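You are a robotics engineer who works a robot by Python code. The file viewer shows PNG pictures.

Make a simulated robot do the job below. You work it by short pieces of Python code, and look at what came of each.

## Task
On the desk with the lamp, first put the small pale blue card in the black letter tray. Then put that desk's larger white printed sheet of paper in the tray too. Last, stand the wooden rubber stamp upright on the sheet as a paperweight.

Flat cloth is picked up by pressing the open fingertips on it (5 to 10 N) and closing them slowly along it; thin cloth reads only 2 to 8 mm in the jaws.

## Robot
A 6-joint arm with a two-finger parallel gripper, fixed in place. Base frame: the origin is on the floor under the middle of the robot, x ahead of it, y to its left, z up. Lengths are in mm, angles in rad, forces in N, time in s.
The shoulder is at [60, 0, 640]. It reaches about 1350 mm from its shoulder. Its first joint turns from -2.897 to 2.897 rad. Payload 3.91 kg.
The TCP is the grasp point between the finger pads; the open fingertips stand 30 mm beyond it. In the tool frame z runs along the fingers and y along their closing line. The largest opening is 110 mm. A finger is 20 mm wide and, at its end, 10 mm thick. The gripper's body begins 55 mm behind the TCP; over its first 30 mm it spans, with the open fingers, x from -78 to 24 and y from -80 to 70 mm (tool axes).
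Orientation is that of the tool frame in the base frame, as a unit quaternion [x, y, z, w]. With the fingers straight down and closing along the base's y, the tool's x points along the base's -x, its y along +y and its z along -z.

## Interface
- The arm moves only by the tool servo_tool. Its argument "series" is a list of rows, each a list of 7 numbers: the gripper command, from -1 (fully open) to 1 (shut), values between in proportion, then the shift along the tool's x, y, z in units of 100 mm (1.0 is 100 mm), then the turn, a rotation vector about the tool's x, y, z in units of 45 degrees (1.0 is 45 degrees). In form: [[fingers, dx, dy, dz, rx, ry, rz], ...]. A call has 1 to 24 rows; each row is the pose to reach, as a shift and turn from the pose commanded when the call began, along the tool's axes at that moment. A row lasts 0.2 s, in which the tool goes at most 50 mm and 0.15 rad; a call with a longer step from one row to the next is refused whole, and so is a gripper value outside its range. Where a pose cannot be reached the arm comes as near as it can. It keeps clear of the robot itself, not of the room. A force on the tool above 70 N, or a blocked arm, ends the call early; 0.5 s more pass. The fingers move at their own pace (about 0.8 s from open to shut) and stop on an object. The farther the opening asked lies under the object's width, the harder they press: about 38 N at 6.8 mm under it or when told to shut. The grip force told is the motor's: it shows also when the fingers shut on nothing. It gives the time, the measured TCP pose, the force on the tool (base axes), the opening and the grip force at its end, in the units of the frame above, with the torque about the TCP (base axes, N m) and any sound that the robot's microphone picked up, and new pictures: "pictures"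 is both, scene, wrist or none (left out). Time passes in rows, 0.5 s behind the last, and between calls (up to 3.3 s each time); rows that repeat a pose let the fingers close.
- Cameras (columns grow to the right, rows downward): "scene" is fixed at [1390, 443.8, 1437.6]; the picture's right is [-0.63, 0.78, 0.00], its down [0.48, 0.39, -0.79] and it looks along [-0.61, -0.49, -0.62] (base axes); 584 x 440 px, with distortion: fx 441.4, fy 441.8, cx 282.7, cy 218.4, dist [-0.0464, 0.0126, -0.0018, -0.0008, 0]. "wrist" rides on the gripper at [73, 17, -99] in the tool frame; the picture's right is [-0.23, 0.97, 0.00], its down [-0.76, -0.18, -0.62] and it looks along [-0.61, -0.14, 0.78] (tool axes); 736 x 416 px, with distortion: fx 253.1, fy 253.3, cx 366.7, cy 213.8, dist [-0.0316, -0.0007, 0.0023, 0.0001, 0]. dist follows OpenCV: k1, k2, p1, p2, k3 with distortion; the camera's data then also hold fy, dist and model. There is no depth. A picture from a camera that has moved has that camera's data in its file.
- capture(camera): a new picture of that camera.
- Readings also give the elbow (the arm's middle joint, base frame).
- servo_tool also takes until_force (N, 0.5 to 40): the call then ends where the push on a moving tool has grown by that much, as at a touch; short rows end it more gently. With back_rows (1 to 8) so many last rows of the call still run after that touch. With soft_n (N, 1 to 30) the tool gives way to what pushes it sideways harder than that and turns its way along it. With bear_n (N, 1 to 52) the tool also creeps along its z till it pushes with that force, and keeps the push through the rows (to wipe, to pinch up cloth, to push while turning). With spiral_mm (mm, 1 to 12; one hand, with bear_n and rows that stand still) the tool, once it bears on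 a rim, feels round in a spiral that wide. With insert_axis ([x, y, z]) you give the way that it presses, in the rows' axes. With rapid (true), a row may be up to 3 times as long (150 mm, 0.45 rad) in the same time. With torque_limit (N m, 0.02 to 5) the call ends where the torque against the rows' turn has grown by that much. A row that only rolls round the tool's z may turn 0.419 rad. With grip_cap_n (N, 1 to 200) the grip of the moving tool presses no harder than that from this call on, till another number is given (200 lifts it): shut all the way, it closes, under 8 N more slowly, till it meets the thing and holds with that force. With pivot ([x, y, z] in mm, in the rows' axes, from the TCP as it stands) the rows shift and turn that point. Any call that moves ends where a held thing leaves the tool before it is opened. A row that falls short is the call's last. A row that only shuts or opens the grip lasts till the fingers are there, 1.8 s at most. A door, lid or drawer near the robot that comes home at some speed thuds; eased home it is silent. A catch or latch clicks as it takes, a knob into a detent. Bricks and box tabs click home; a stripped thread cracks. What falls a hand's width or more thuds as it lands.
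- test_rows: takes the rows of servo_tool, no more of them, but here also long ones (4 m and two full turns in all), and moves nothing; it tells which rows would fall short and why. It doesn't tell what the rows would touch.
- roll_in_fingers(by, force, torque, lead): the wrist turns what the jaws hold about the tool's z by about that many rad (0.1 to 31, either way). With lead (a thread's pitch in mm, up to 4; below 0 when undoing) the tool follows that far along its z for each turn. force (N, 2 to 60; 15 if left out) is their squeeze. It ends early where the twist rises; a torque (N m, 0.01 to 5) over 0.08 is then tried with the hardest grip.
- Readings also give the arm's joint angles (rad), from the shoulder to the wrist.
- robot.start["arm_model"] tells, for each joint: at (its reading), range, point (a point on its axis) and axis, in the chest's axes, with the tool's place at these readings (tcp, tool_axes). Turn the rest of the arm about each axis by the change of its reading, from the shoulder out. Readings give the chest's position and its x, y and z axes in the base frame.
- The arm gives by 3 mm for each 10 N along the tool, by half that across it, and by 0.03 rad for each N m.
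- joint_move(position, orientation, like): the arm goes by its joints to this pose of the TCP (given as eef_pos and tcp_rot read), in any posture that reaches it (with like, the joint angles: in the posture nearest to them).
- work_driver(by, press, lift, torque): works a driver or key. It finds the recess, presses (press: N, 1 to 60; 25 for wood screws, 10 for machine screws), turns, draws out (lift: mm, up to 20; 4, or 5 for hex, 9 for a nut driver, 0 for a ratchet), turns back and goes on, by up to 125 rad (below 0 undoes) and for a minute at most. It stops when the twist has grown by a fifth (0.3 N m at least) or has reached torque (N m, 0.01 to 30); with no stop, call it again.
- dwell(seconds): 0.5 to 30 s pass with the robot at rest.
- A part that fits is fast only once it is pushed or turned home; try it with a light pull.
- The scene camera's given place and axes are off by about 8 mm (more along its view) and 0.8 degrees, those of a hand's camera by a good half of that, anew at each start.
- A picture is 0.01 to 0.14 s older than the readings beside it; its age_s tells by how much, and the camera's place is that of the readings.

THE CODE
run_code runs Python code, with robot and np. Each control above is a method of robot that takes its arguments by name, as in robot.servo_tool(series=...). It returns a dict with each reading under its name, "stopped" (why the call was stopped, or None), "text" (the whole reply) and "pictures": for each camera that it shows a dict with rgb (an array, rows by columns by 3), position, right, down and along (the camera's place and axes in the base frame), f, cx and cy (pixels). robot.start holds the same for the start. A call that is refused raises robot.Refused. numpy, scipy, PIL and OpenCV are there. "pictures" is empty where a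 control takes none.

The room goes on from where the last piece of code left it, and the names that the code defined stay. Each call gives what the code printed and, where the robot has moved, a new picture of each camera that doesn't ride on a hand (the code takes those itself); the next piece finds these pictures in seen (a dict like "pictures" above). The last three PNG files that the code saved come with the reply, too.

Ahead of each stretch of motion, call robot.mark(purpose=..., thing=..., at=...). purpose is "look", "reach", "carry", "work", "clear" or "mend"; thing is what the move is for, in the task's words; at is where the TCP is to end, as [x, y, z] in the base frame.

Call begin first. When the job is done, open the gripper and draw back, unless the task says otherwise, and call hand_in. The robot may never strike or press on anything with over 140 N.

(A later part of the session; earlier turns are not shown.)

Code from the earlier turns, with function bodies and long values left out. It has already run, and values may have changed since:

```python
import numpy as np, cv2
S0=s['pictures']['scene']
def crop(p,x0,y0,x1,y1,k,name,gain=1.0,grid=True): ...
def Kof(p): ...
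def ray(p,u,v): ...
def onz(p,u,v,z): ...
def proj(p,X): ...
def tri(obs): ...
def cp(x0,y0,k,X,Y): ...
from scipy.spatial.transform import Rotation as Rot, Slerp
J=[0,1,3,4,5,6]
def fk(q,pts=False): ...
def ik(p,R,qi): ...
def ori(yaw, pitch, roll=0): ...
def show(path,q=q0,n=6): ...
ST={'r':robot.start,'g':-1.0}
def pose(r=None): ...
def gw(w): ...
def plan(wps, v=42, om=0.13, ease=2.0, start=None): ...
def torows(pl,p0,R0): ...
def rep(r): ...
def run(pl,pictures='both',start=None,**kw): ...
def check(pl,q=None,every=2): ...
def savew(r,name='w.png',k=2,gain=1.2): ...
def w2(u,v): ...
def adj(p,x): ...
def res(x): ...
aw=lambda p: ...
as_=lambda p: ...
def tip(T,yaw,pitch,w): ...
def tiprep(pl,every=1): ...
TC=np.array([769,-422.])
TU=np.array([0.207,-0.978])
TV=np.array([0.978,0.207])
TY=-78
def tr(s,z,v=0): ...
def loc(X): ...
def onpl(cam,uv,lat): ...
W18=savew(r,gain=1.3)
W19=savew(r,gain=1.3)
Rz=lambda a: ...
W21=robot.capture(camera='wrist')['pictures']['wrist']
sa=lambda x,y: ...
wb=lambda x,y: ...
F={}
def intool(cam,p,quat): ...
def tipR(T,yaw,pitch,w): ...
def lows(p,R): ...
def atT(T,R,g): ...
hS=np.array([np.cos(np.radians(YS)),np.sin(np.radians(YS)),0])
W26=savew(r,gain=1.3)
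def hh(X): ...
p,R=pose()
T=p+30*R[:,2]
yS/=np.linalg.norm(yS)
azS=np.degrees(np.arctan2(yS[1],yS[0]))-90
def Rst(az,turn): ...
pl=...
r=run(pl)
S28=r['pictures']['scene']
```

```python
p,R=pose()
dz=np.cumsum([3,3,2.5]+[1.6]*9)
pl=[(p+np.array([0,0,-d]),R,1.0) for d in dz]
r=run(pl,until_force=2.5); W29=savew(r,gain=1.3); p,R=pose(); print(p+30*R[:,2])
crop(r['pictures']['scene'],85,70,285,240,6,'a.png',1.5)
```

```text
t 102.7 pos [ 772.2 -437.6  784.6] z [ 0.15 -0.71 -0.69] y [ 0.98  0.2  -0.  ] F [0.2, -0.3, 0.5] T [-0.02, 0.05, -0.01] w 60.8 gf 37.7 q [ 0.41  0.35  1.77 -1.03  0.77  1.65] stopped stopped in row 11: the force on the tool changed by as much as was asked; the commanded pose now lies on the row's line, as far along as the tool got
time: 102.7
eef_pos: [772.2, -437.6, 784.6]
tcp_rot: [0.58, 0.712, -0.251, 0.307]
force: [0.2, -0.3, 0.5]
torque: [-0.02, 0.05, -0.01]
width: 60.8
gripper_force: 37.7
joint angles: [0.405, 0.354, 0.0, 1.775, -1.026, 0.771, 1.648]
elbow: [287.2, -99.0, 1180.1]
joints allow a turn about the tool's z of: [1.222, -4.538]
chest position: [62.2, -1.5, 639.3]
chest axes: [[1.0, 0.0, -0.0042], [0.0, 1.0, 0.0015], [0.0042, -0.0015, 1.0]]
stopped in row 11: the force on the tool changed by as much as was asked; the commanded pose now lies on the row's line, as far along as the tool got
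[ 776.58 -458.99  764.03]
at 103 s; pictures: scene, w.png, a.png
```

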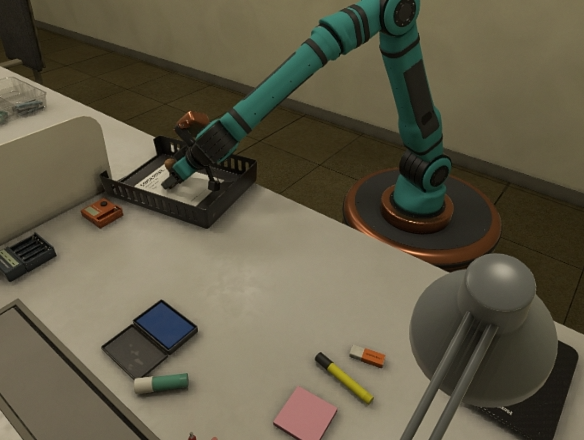

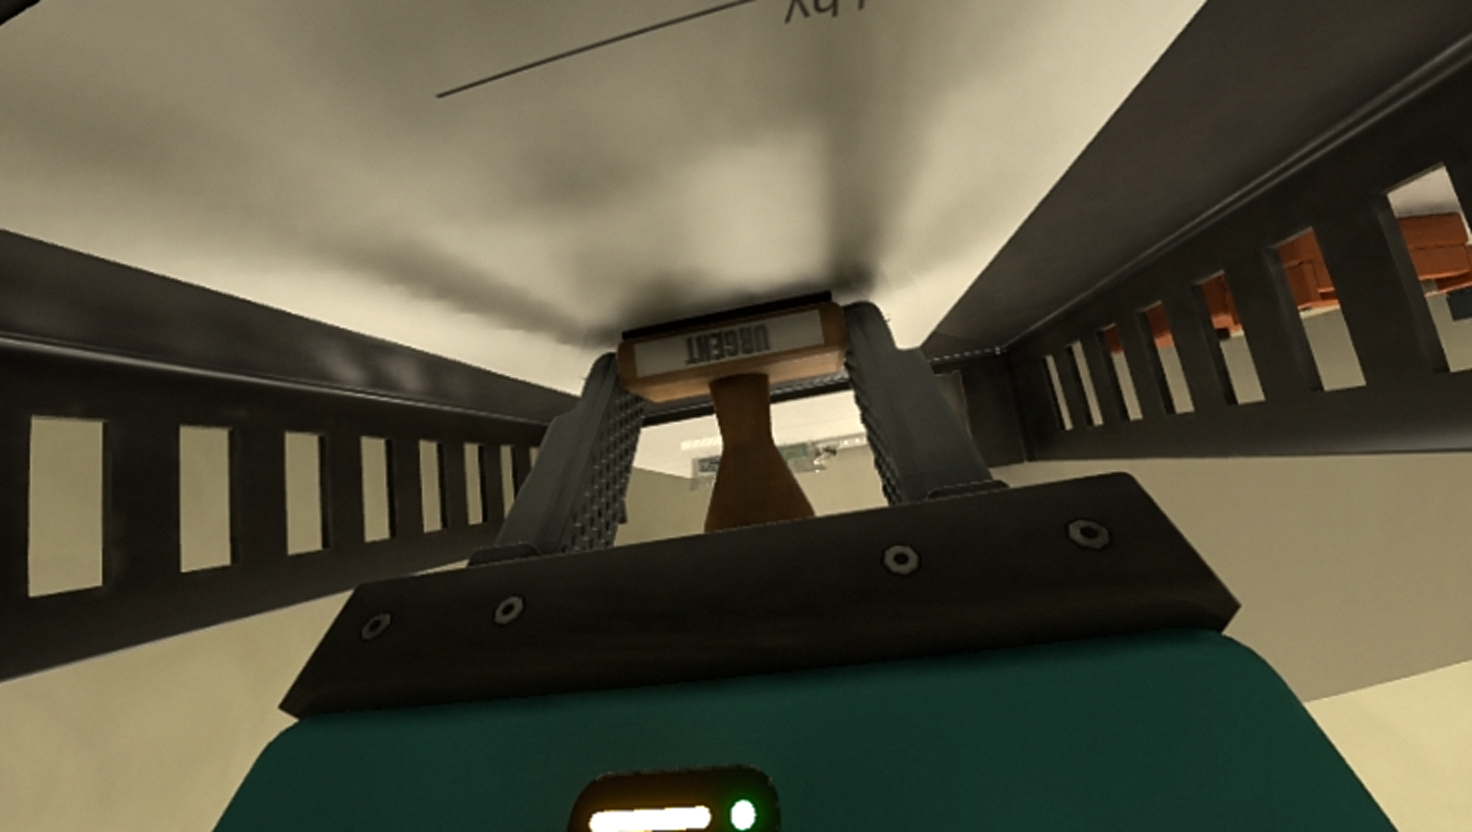

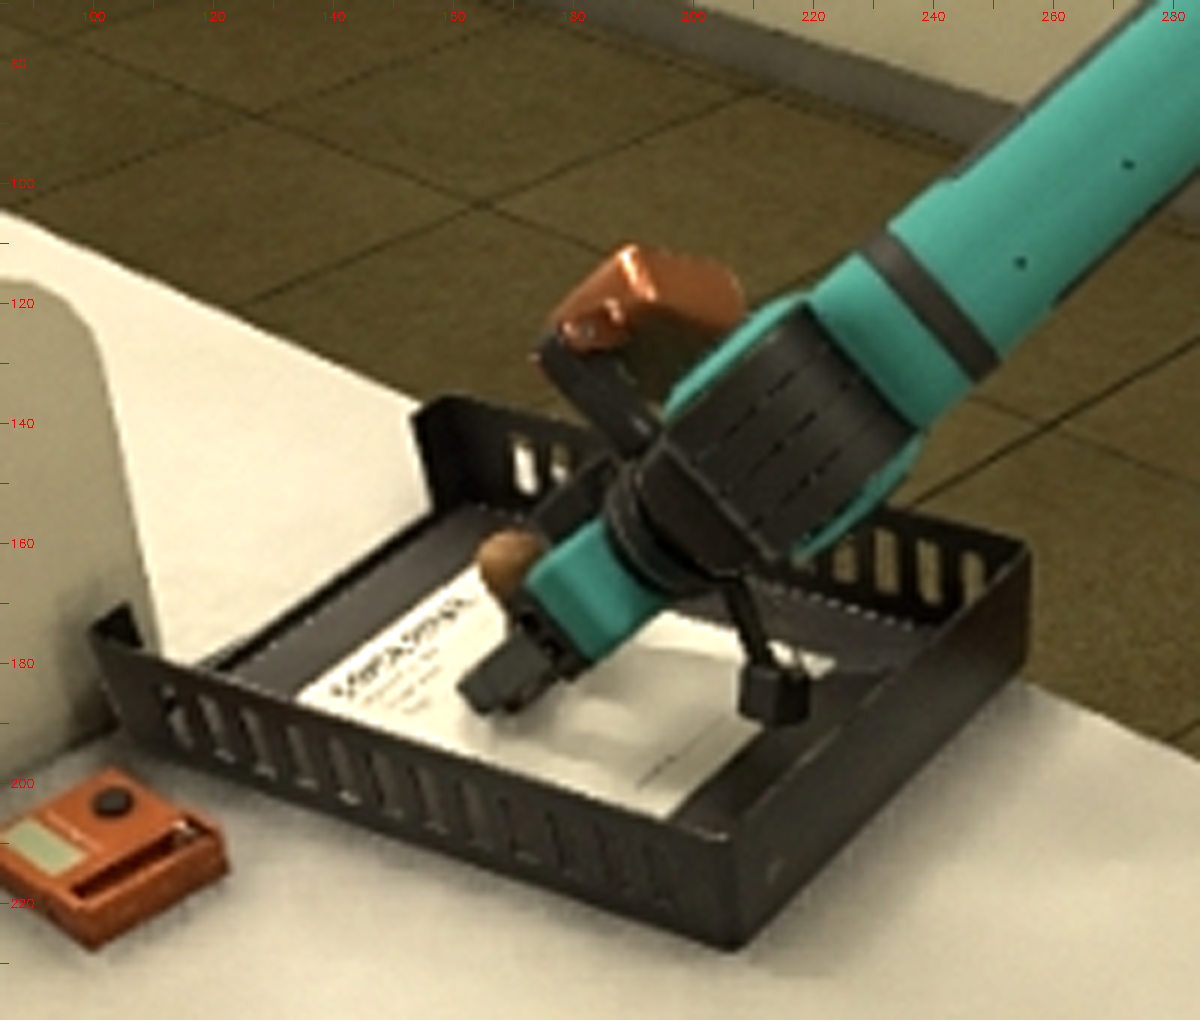

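```python
p,R=pose(); T=p+30*R[:,2]
robot.mark(purpose='clear',thing='wooden rubber stamp',at=[765,-410,905])
pl=[(p,R,gw(66)),(p+[0,0,0.8],R,gw(74)),(p+[0,0,2],R,gw(84))]; ST['g']=gw(84)
pl+=plan([(p+[0,0,45],R,gw(84)),tipR(tr(8,880),-76,54,80)],v=28,om=0.08,ease=2,start=pl[-1][:2])
r=run(pl); W30=savew(r,gain=1.2); S30=r['pictures']['scene']
crop(S30,85,70,285,240,6,'a.png',1.5)
```

```text
t 105.5 pos [ 765.6 -411.3  902.5] z [ 0.14 -0.57 -0.81] y [ 0.97  0.24 -0.  ] F [0.2, 0.2, 0.3] T [-0.01, 0.01, 0.04] w 80.2 gf 0.0 q [ 0.41  0.26  1.63 -0.63  0.93  1.22] stopped None
at 106 s; pictures: scene, w.png, a.png
```

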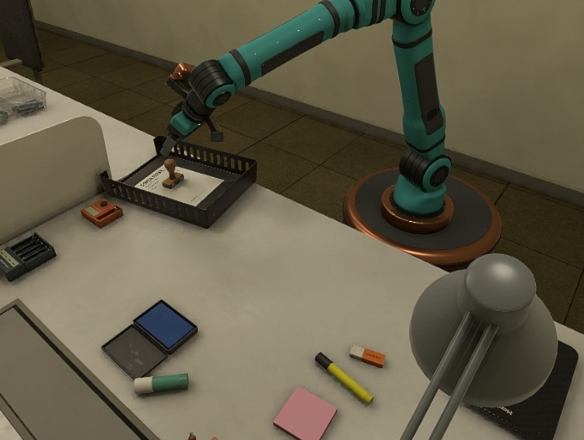

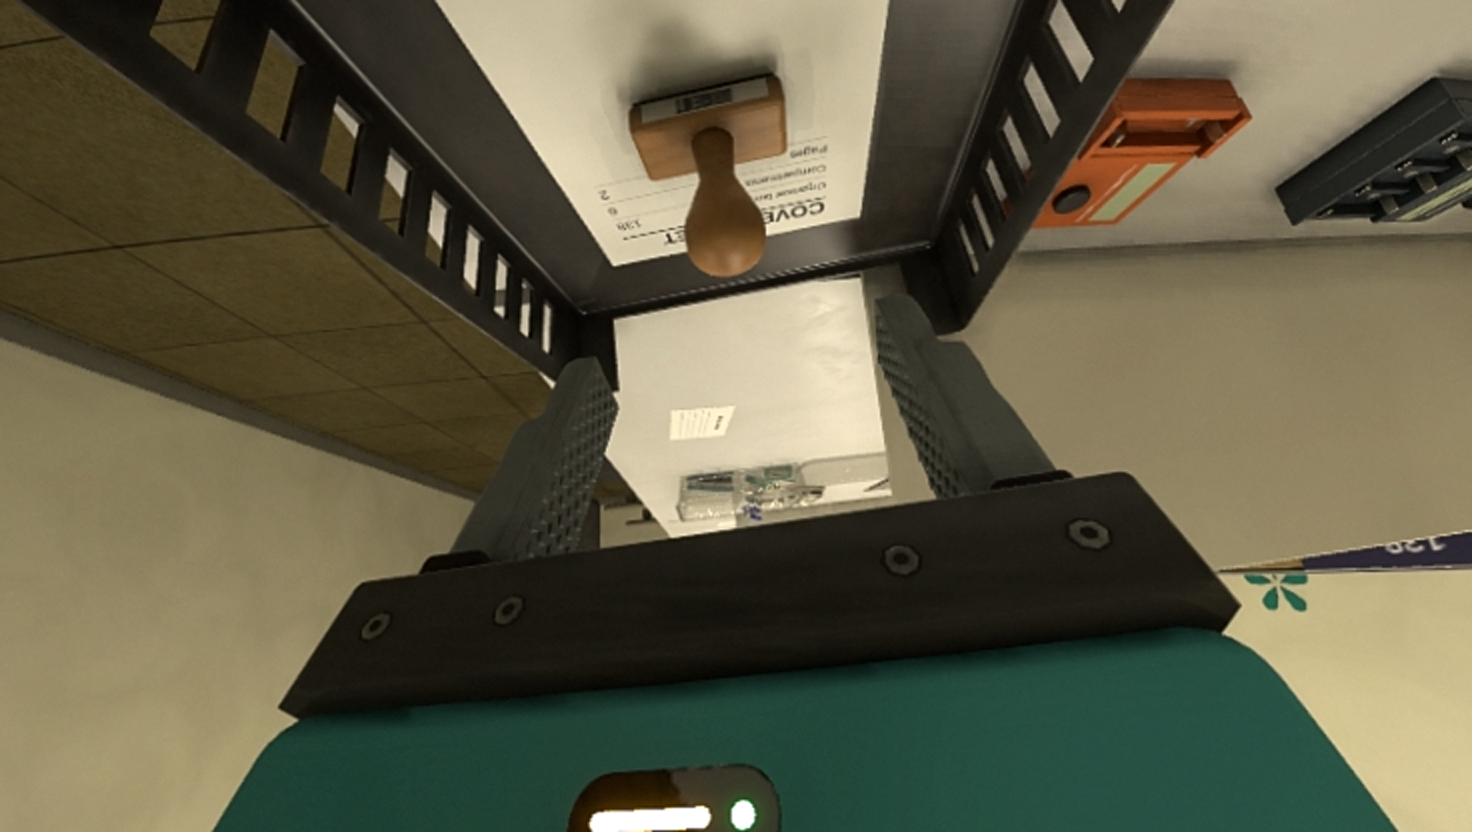

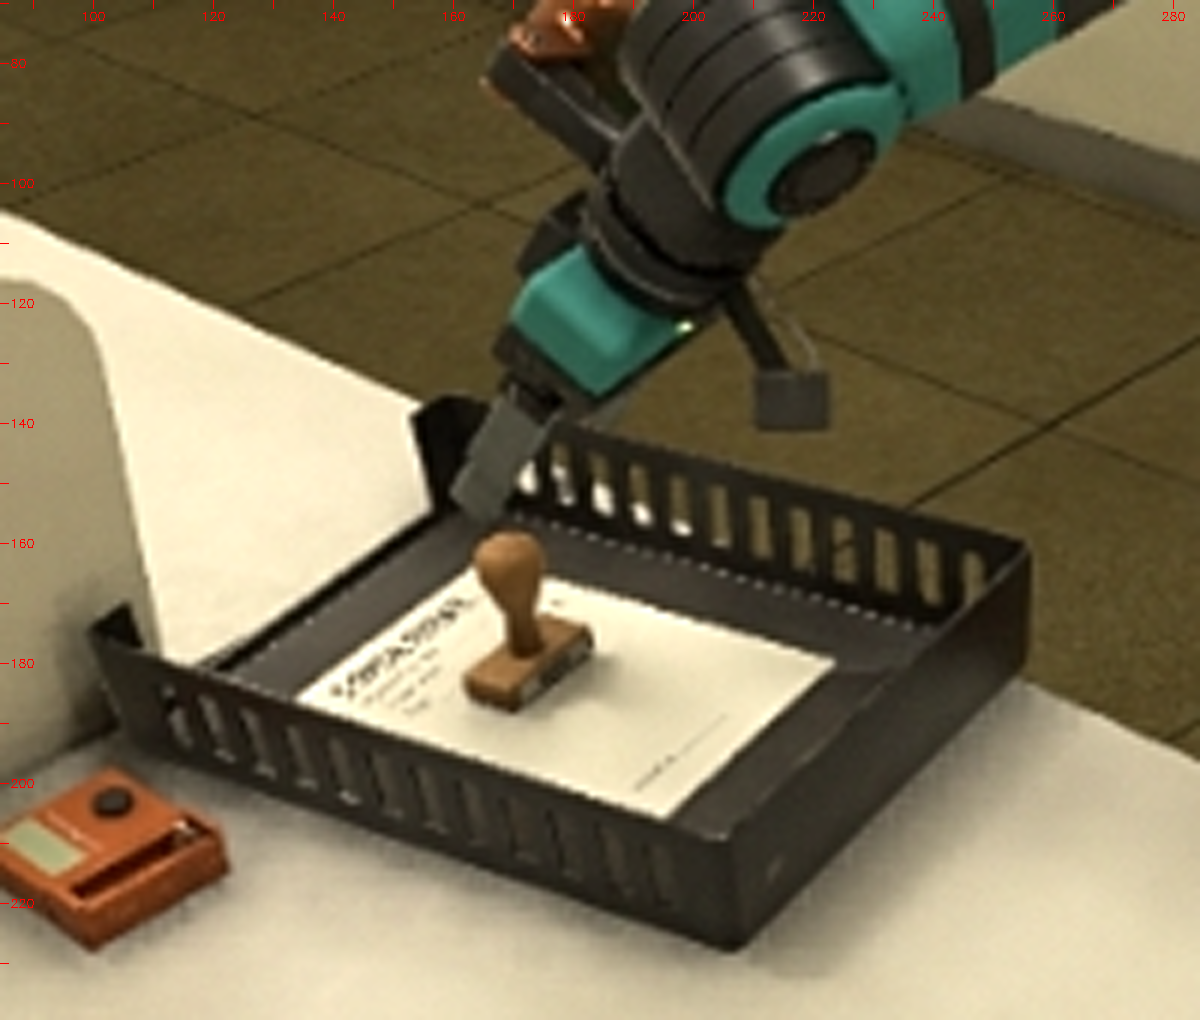

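```python
crop(W19,180,90,270,280,6,'a.png',1.6)
crop(W21,310,85,370,165,12,'b.png',1.6)
S31=robot.capture(camera='scene')['pictures']['scene']
crop(S31,120,355,205,410,12,'c.png',1.5)
print(tri([(as_(S0),*cp(170,330,10,263,226)),(aw(W18),*w2(541,372)),(aw(W19),*w2(448,525))]))
print([onz(as_(S0),*cp(170,330,10,*q),837.5) for q in ((186,240),(340,212))])
```

```text
(array([1148.35,   63.22,  836.7 ]), [1.1, 1.4, 0.9])
[array([1158.72,   57.39,  837.5 ]), array([1139.6 ,   72.63,  837.5 ])]
at 106 s; pictures: a.png, b.png, c.png
```

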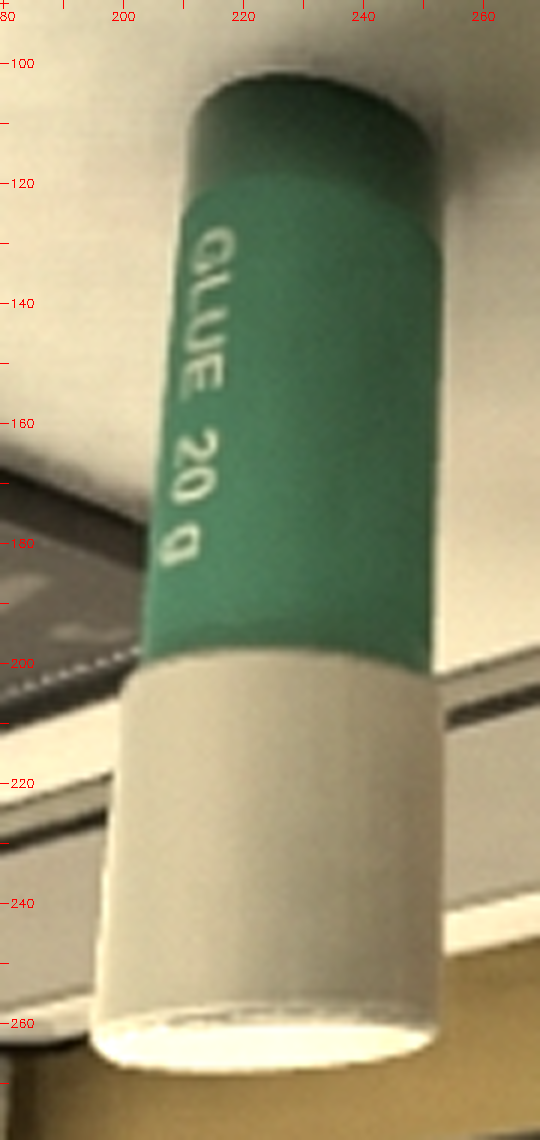

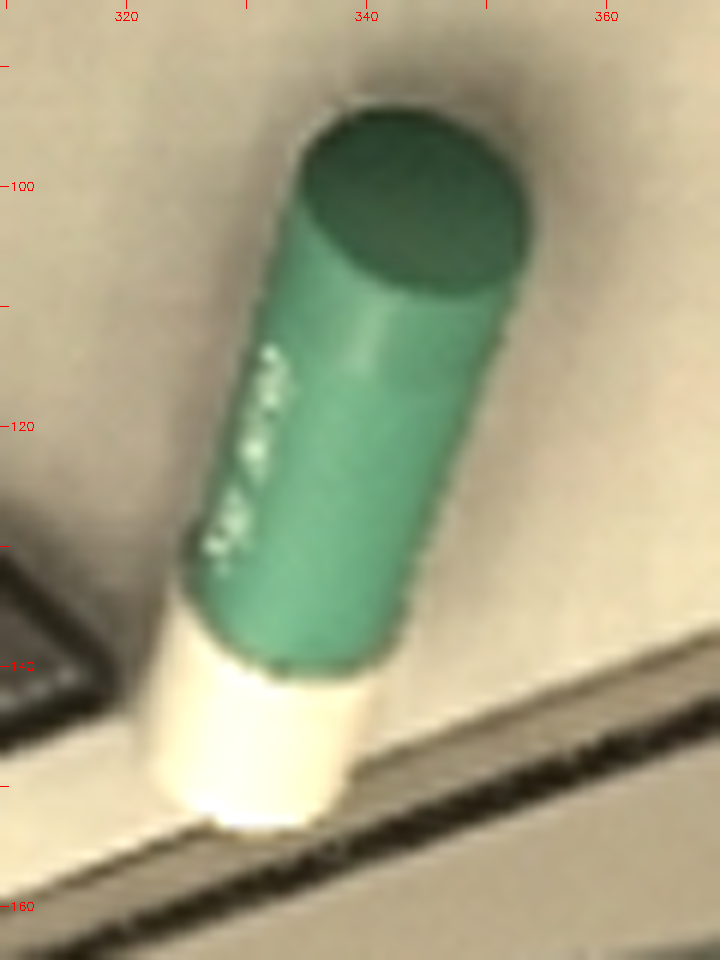

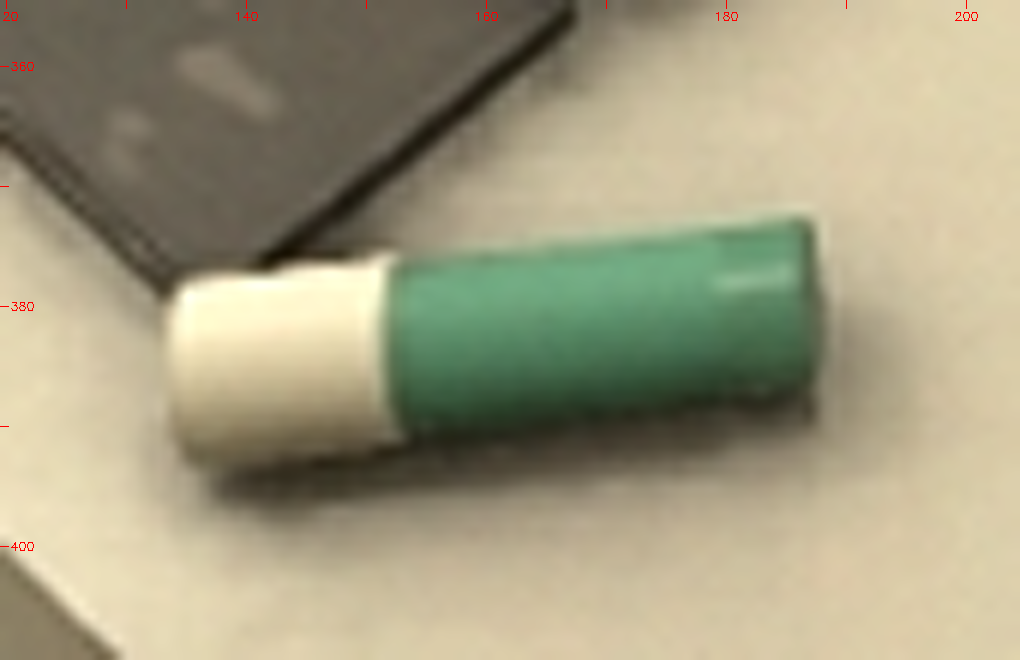

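```python
AZ=-42.3; hG=np.array([np.cos(np.radians(AZ)),np.sin(np.radians(AZ)),0])
TG=F['gbase']+47*hG; TG[2]=757
Rq=ori(AZ,60,90)
pl=plan([tipR((900,-230,885),-66,56,66),tipR((1100,-5,850),-48,59,52),tipR(TG-42*Rq[:,2],AZ,60,48)],v=42,om=0.1,ease=3)
q=check(pl,every=3); print(ik(*tipR(TG,AZ,60,48)[:2],q),lows(*tipR(TG,AZ,60,48)[:2]))
for wp in (tipR((985,80,757),-62,60,0),tipR((985,80,758.7),-62,130,0),tipR((1148,63,785),-62,40,0)):
    q,c=ik(wp[0],wp[1],q); print(q[J],c<1e-8,lows(*wp[:2]))
robot.mark(purpose='mend',thing='glue stick',at=[float(x) for x in TG-30*Rq[:,2]])
r=run(pl); W32=savew(r,gain=1.3); S32=r['pictures']['scene']
crop(S32,100,270,280,430,6,'a.png',1.4)
```

```text
19 rows
0 [ 769. -405.  903.] -0.45 [ 0.4   0.27  1.62 -0.62  0.93  1.22] 
3 [ 817. -325.  908.] -0.34 [ 0.29  0.29  1.58 -0.61  0.98  1.24] 
6 [ 885. -226.  910.] -0.21 [ 0.15  0.35  1.48 -0.58  1.04  1.25] 
9 [ 956. -129.  905.] -0.11 [ 0.04  0.45  1.35 -0.55  1.08  1.21] 
12 [1033.  -38.  891.] -0.01 [-0.05  0.58  1.16 -0.51  1.12  1.13] 
15 [1127.   24.  855.] 0.09 [-0.1   0.78  0.87 -0.44  1.17  0.99] 
18 [1174.   38.  819.] 0.13 [-0.1   0.91  0.7  -0.41  1.2   0.93] 
max joint step 0.10580247587407077
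(array([-0.09,  0.95,  0.  ,  0.68, -0.41,  1.17,  0.92]), np.float64(1.5516306947462652e-19)) {'cam': 823, 'box1': 907, 'box2': 906, 'ext': 854, 'rail+': 819, 'tip+': 752, 'tip-': 762, 'wrist': 896}
[-0.21  0.58  1.36 -0.56  1.12  1.52] True {'cam': 823, 'box1': 907, 'box2': 906, 'ext': 854, 'rail+': 819, 'tip+': 752, 'tip-': 762, 'wrist': 896}
[0.05 0.79 1.01 0.59 1.71 1.  ] True {'cam': 904, 'box1': 780, 'box2': 782, 'ext': 794, 'rail+': 839, 'tip+': 765, 'tip-': 752, 'wrist': 874}
[-0.22  0.87  0.89 -0.89  1.25  1.54] True {'cam': 797, 'box1': 936, 'box2': 935, 'ext': 876, 'rail+': 821, 'tip+': 777, 'tip-': 793, 'wrist': 871}
t 110.6 pos [1174.9   37.1  824.2] z [ 0.37 -0.34 -0.87] y [ 0.68  0.74 -0.  ] F [-0.3, 0.1, -0.5] T [0.01, 0.0, 0.0] w 48.2 gf 0.0 q [-0.1   0.89  0.71 -0.41  1.2   0.93] stopped None
at 111 s; pictures: scene, w.png, a.png
```

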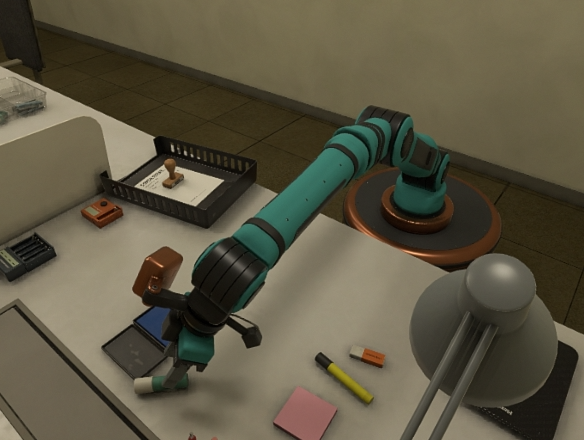

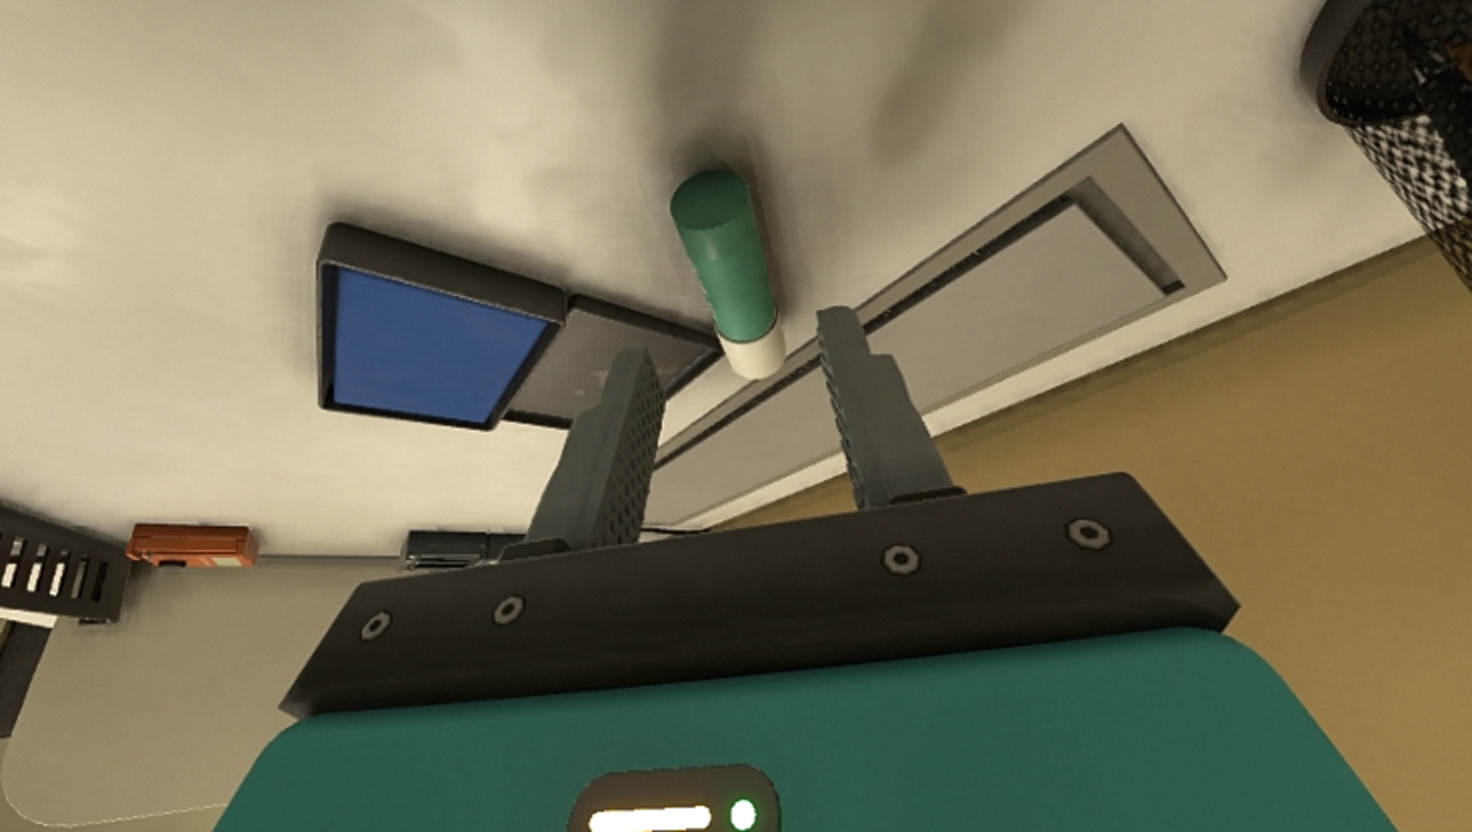

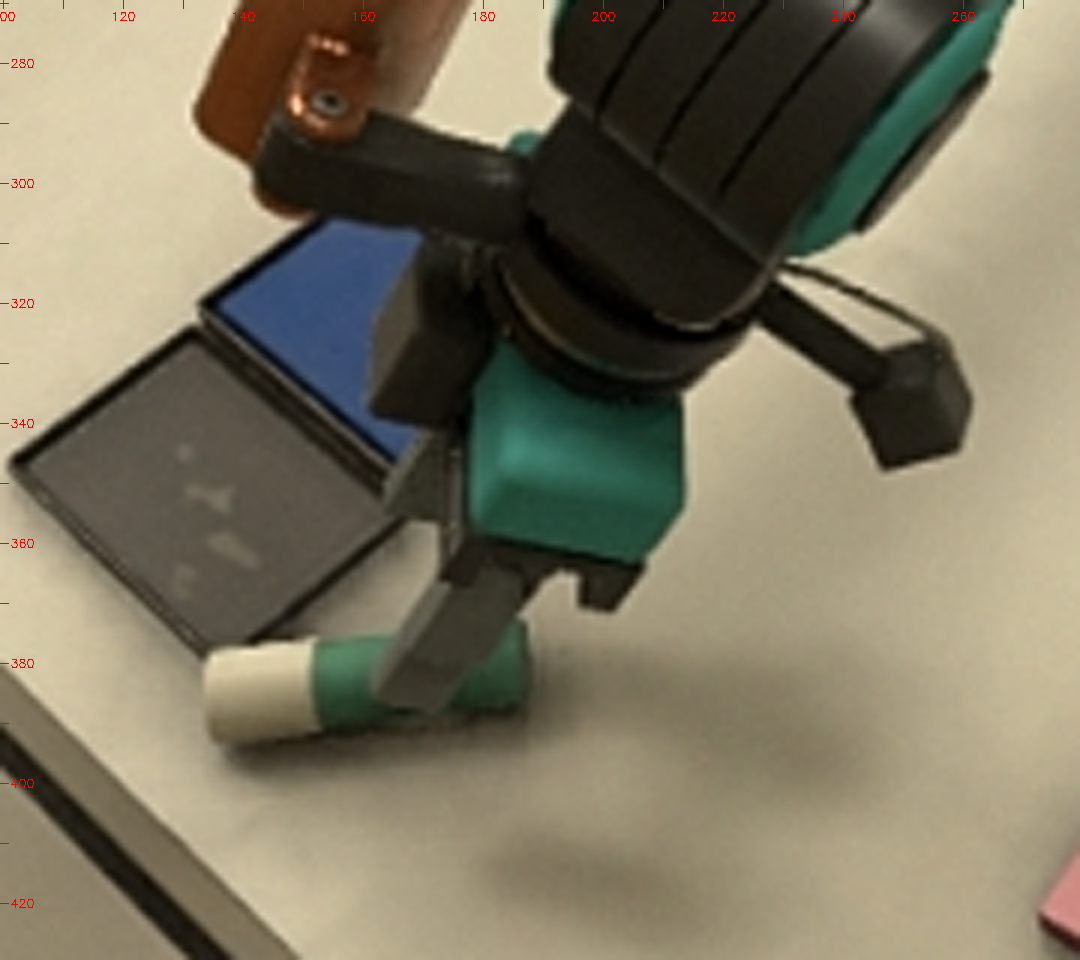

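```python
b=onz(aw(W32),*w2(710,200),762); c=onz(aw(W32),*w2(749,325),762); print(b,c,np.degrees(np.arctan2(*(c-b)[1::-1])))
b2,e=tri([(aw(W32),*w2(710,200)),wb(1166,611),sa(785,762)]); print(b2,e)
lat=np.array([-hG[1],hG[0],0]); print('lateral',(b-TG)@lat,(c-TG)@lat,'along',(b-TG)@hG)
TG=TG+lat*0.5*((c-TG)@lat+(b-TG)@lat)*0.7
pl=plan([tipR(TG-6*Rq[:,2],AZ,60,42)],v=14,ease=1.5)
r=run(pl,pictures='none')
p,R=pose(); print('tip',p+30*R[:,2],lows(p,R))
pl=plan([tipR(TG,AZ,60,42)],v=2.2,ease=0.5)
r=run(pl,until_force=3,pictures='wrist'); p,R=pose(); print('tip',p+30*R[:,2],lows(p,R)); W33=savew(r,'w1.png',gain=1.3)
```

```text
[1166.47   44.67  762.  ] [1214.11    0.32  762.  ] -42.94697746083738
[1165.61   45.79  762.28] [0.8, 1.6, 2.3]
lateral -0.22015028448683005 -0.9550439867604825 along -45.41565548645741
t 112.2 pos [1185.3   27.4  785.9] z [ 0.37 -0.33 -0.87] y [0.67 0.74 0.  ] F [-0.3, 0.1, -0.3] T [0.0, -0.04, -0.01] w 42.1 gf 0.0 q [-0.09  0.92  0.73 -0.41  1.15  0.93] stopped None
tip [1196.49   17.43  759.91] {'cam': 826, 'box1': 909, 'box2': 908, 'ext': 857, 'rail+': 822, 'tip+': 755, 'tip-': 765, 'wrist': 898}
t 113.4 pos [1189.3   23.5  782. ] z [ 0.37 -0.33 -0.87] y [0.67 0.74 0.  ] F [0.1, -0.5, -0.2] T [-0.03, 0.04, -0.01] w 42.1 gf 0.1 q [-0.09  0.92  0.72 -0.41  1.15  0.93] stopped None
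tip [1200.49   13.53  756.01] {'cam': 822, 'box1': 906, 'box2': 904, 'ext': 853, 'rail+': 818, 'tip+': 751, 'tip-': 761, 'wrist': 895}
at 113 s; pictures: scene, w1.png
```

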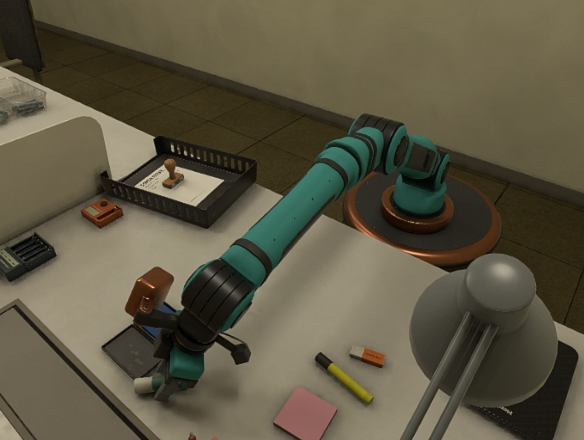

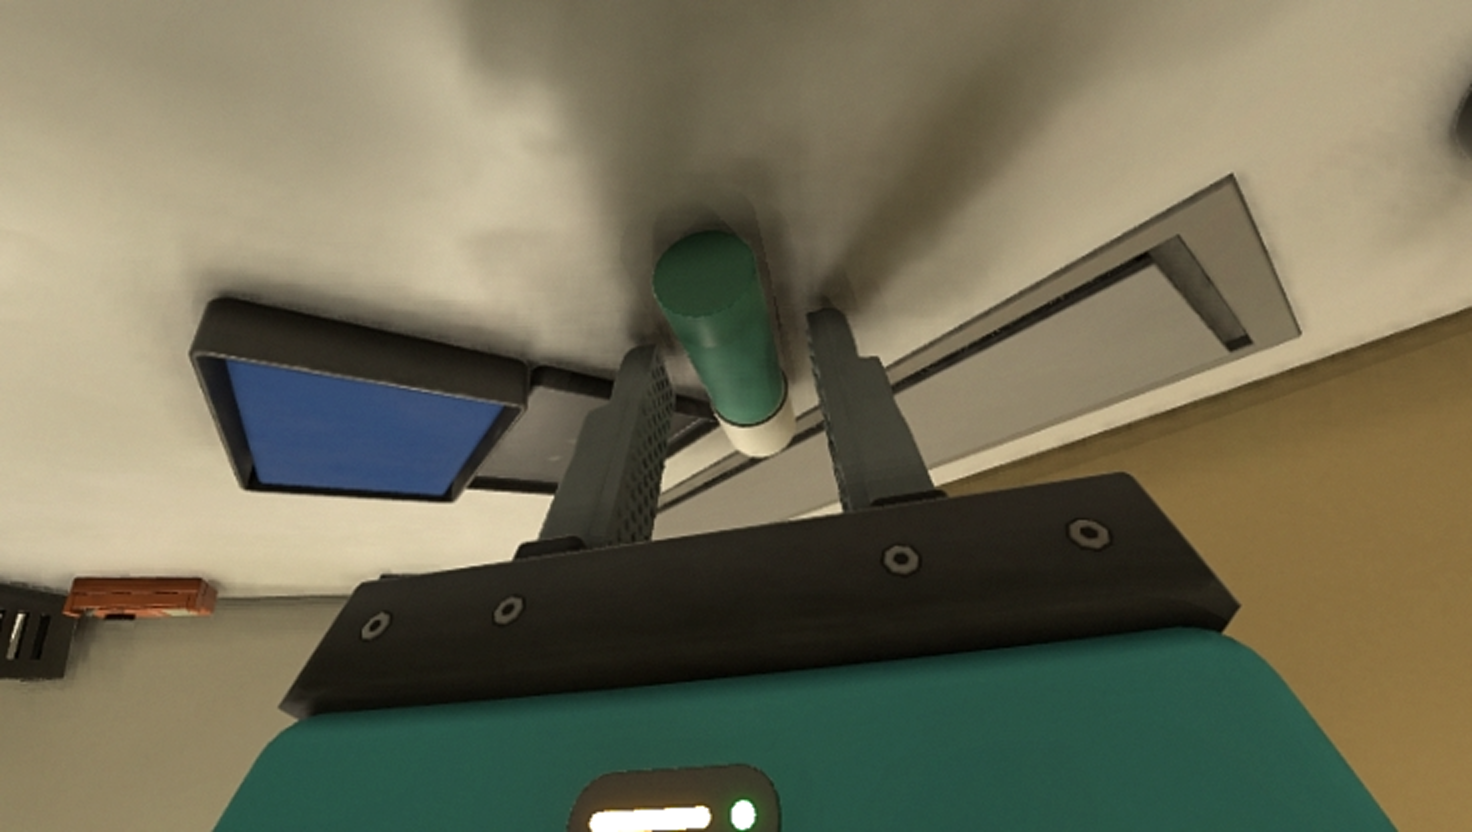

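```python
p,R=pose()
pl=[(p,R,g) for g in (gw(34),gw(27),gw(20),1.0,1.0)]
r=run(pl); W34=savew(r,gain=1.3); print(r['text'])
```

```text
t 114.8 pos [1189.8   23.5  781.9] z [ 0.37 -0.33 -0.87] y [ 0.67  0.74 -0.  ] F [-0.4, -0.4, 0.8] T [0.02, -0.03, 0.03] w 20.2 gf 37.4 q [-0.09  0.93  0.71 -0.41  1.16  0.92] stopped None
time: 114.8
eef_pos: [1189.8, 23.5, 781.9]
tcp_rot: [0.346, 0.902, -0.093, 0.241]
force: [-0.4, -0.4, 0.8]
mean force: [-0.08, 0.03, -0.14]
torque: [0.02, -0.03, 0.03]
width: 20.2
gripper_force: 37.4
joint angles: [-0.087, 0.929, 0.0, 0.71, -0.41, 1.157, 0.923]
elbow: [561.6, 42.0, 956.7]
joints allow a turn about the tool's z of: [2.094, -3.84]
chest position: [65.0, 0.7, 638.0]
chest axes: [[1.0, 0.0, -0.0069], [0.0, 1.0, -0.0005], [0.0069, 0.0005, 1.0]]
at 115 s; pictures: scene, w.png
```

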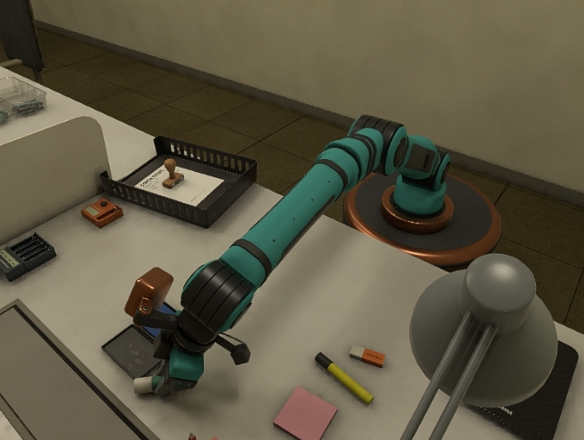

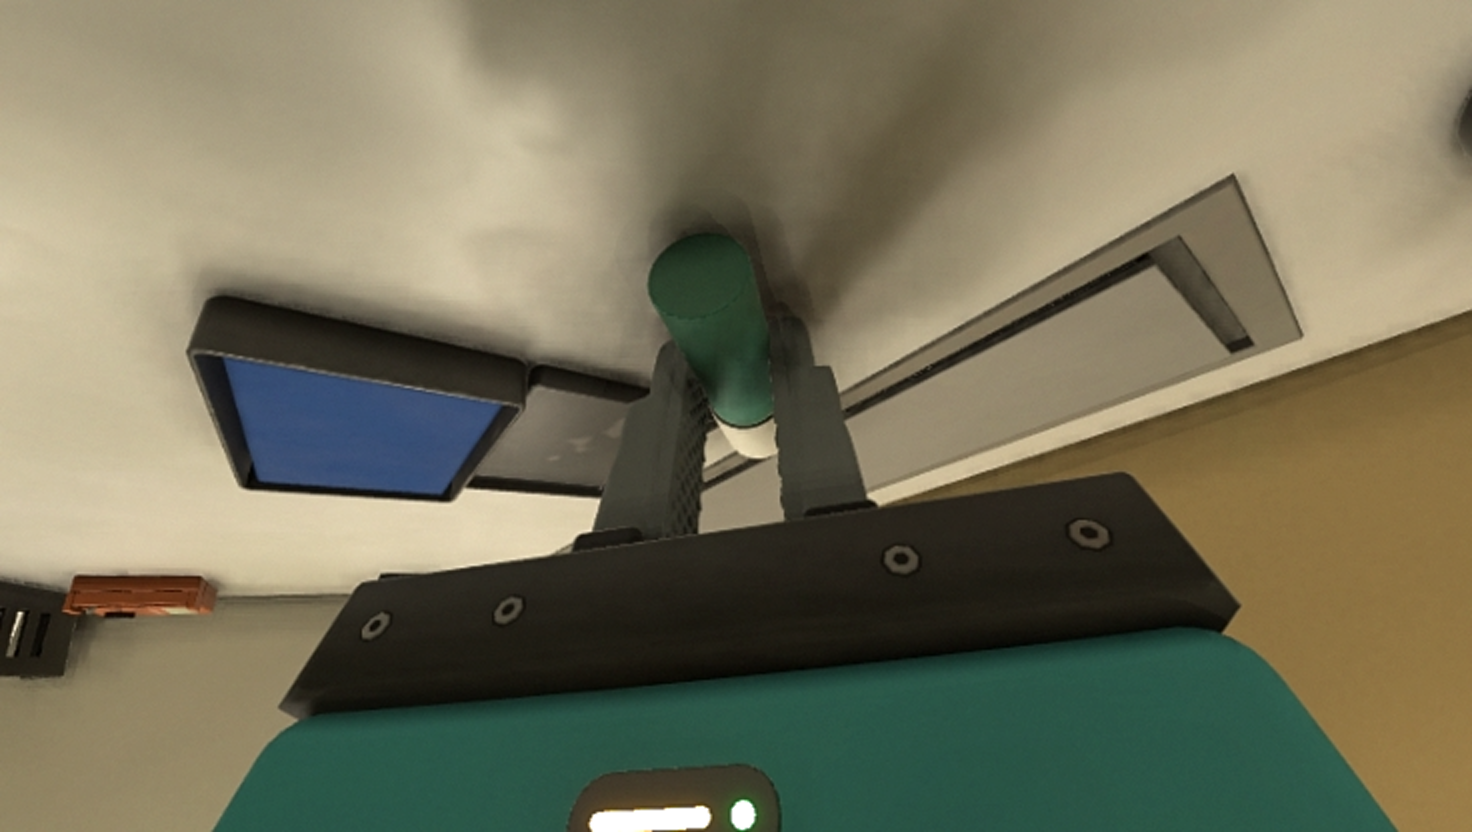

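```python
p,R=pose(); T0=p+30*R[:,2]; YG=-64; Rn=Rz(YG-AZ)@R
pl=plan([atT(T0+[-10,8,18],R,1),atT((1100,55,T0[2]+27),Rz(-10)@R,1),atT((992,79,T0[2]+15),Rn,1),atT((985,80,T0[2]+4.5),Rn,1)],v=22,om=0.08,ease=2.5)
robot.mark(purpose='mend',thing='glue stick',at=[float(x) for x in pl[-1][0]-[0,0,4]])
r=run(pl,pictures='wrist'); W35=savew(r,'w1.png',gain=1.3)
if not r['stopped']:
    p,R=pl[-1][0],pl[-1][1]
    pl=[(p+np.array([0,0,-1.5*(i+1)]),R,1.0) for i in range(7)]
    r=run(pl,start=(p,R),until_force=2.5); W36=savew(r,gain=1.3); p,R=pose(); print(p+30*R[:,2],lows(p,R))
```

```text
t 117.9 pos [977.9  94.  787. ] z [ 0.22 -0.45 -0.87] y [ 0.9   0.44 -0.  ] F [0.9, -0.4, -0.4] T [0.04, -0.03, -0.01] w 20.2 gf 37.8 q [-0.21  0.57  1.35 -0.56  1.14  1.54] stopped None
t 119.4 pos [977.7  94.6 781.9] z [ 0.22 -0.45 -0.87] y [ 0.9   0.44 -0.  ] F [0.1, -0.5, -0.1] T [-0.03, -0.02, 0.02] w 20.2 gf 37.4 q [-0.21  0.57  1.36 -0.56  1.14  1.55] stopped stopped in row 5: the force on the tool changed by as much as was asked; the commanded pose now lies on the row's line, as far along as the tool got
time: 119.4
eef_pos: [977.7, 94.6, 781.9]
tcp_rot: [0.51, 0.82, -0.138, 0.218]
force: [0.1, -0.5, -0.1]
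torque: [-0.03, -0.02, 0.02]
width: 20.2
gripper_force: 37.4
joint angles: [-0.211, 0.569, 0.0, 1.36, -0.565, 1.138, 1.55]
elbow: [413.8, 77.3, 1116.3]
joints allow a turn about the tool's z of: [1.396, -4.538]
chest position: [63.5, 1.0, 638.8]
chest axes: [[1.0, 0.0, -0.0055], [0.0, 1.0, -0.0009], [0.0055, 0.0009, 1.0]]
stopped in row 5: the force on the tool changed by as much as was asked; the commanded pose now lies on the row's line, as far along as the tool got
[984.21  81.13 755.9 ] {'cam': 822, 'box1': 906, 'box2': 905, 'ext': 853, 'rail+': 818, 'tip+': 751, 'tip-': 761, 'wrist': 895}
at 119 s; pictures: scene, w1.png, w.png
```

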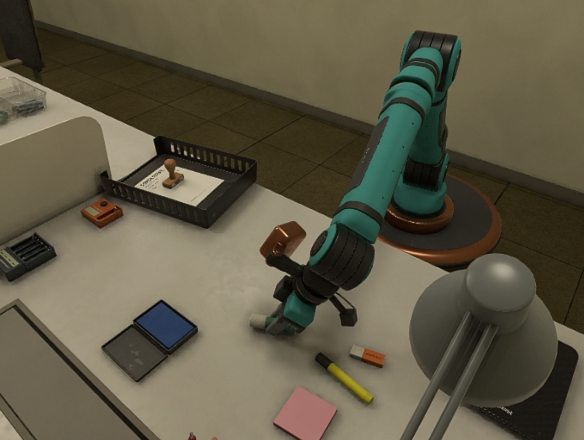

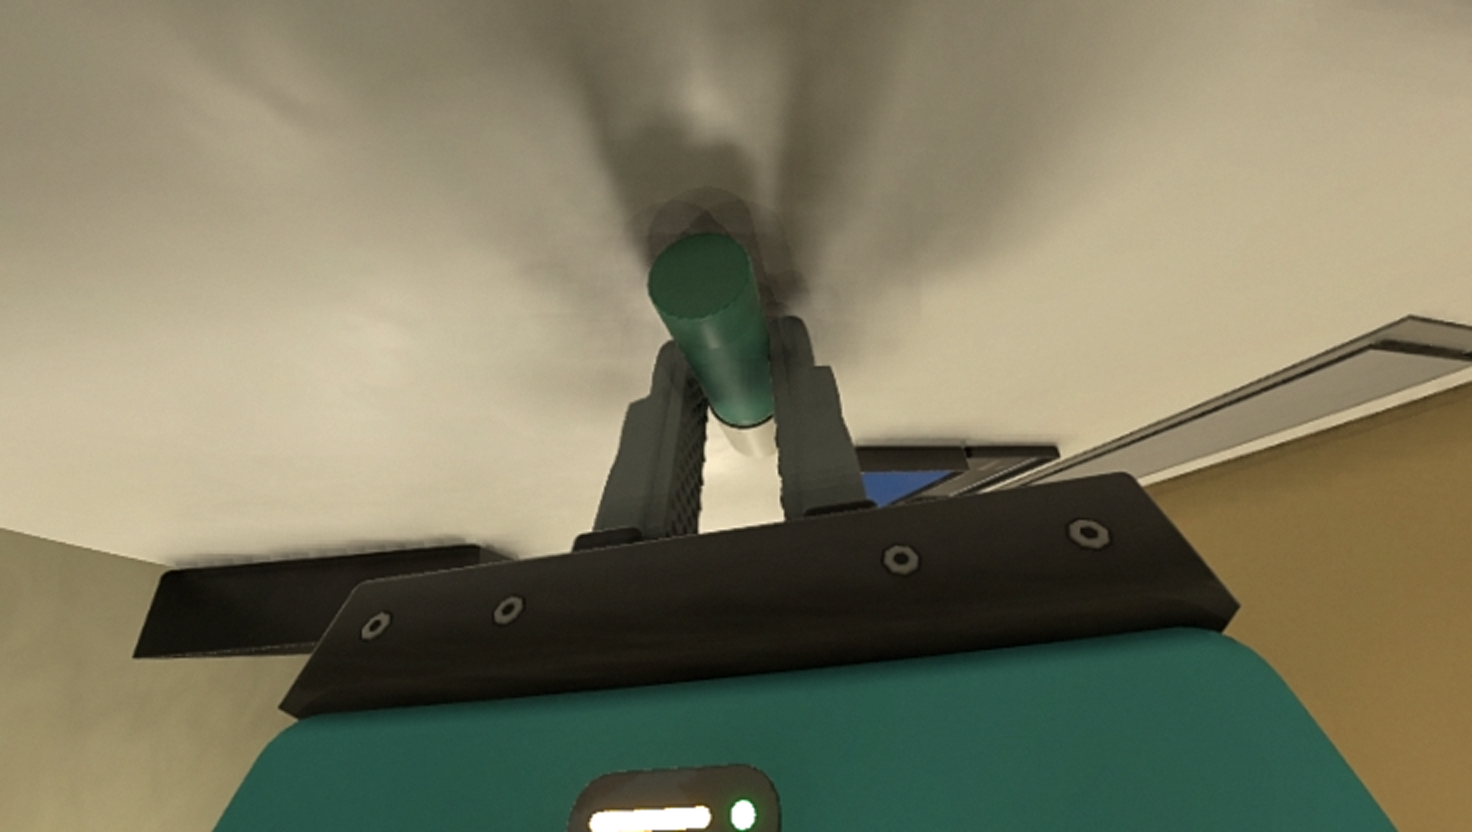

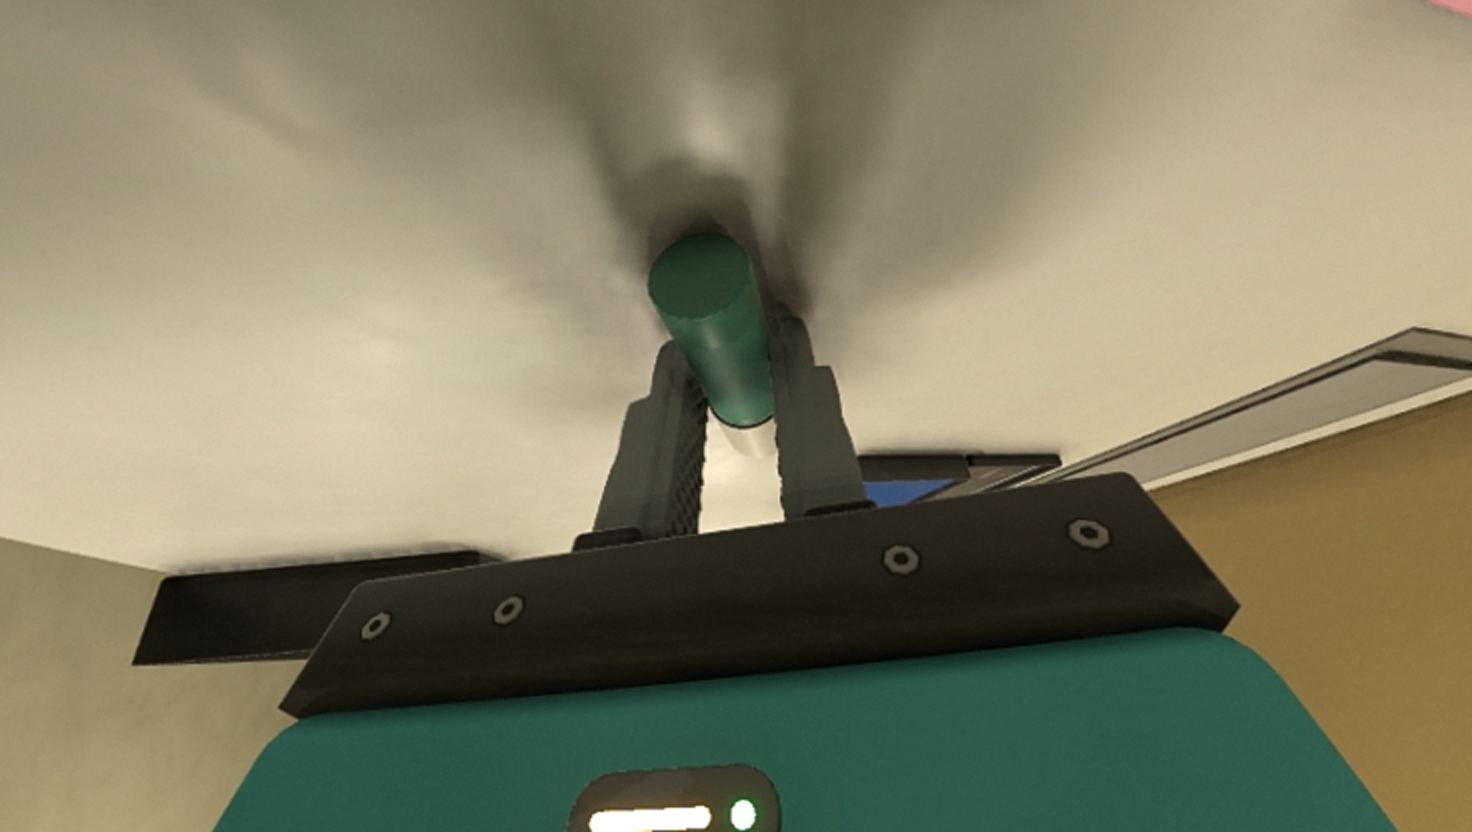

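```python
p,R=pose(); T1=p+30*R[:,2]; hG2=np.array([np.cos(np.radians(YG)),np.sin(np.radians(YG)),0])
T2=T1-11*hG2; T2[2]=759.5
pl=[(p,R,gw(24)),(p+[0,0,0.5],R,gw(30)),(p+[0,0,2],R,gw(37))]; ST['g']=gw(37)
pl+=plan([tipR((*(T1-3*hG2)[:2],762),YG,76,37),tipR((*(T1-9*hG2)[:2],762),YG,114,37),tipR(T2,YG,130,37)],v=20,om=0.1,ease=2,start=pl[-1][:2])
check(pl,every=4); print([min(lows(a,b)['tip-'],lows(a,b)['tip+']) for a,b,c in pl],lows(*pl[-1][:2]))
r=run(pl); W37=savew(r,gain=1.3); S37=r['pictures']['scene']; p,R=pose(); print(p+30*R[:,2],lows(p,R))
crop(S37,170,220,330,370,7,'a.png',1.4)
```

```text
18 rows
0 [978.  95. 782.] 0.56 [-0.21  0.58  1.35 -0.56  1.14  1.54] 
4 [978.  93. 787.] 0.33 [-0.19  0.58  1.32 -0.45  1.16  1.47] 
8 [981.  87. 791.] 0.33 [-0.1   0.62  1.22 -0.05  1.29  1.24] 
12 [985.  80. 790.] 0.33 [-0.02  0.69  1.12  0.29  1.47  1.09] 
16 [988.  74. 783.] 0.33 [0.04 0.77 1.06 0.58 1.66 1.03] 
17 [988.  74. 782.] 0.33 [0.05 0.77 1.06 0.6  1.68 1.02] 
max joint step 0.10578706547023503
[751, 751, 753, 754, 756, 758, 760, 760, 760, 760, 759, 759, 758, 758, 757, 755, 754, 753] {'cam': 905, 'box1': 781, 'box2': 783, 'ext': 794, 'rail+': 840, 'tip+': 766, 'tip-': 753, 'wrist': 875}
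t 123.7 pos [987.2  72.5 783.5] z [-0.28  0.58 -0.77] y [0.9  0.44 0.  ] F [0.5, 0.1, -0.3] T [0.01, 0.01, 0.0] w 37.4 gf 0.0 q [0.05 0.75 1.08 0.6  1.67 1.02] stopped None
[978.84  89.86 760.5 ] {'cam': 906, 'box1': 782, 'box2': 784, 'ext': 795, 'rail+': 841, 'tip+': 767, 'tip-': 754, 'wrist': 876}
at 124 s; pictures: scene, w.png, a.png
```

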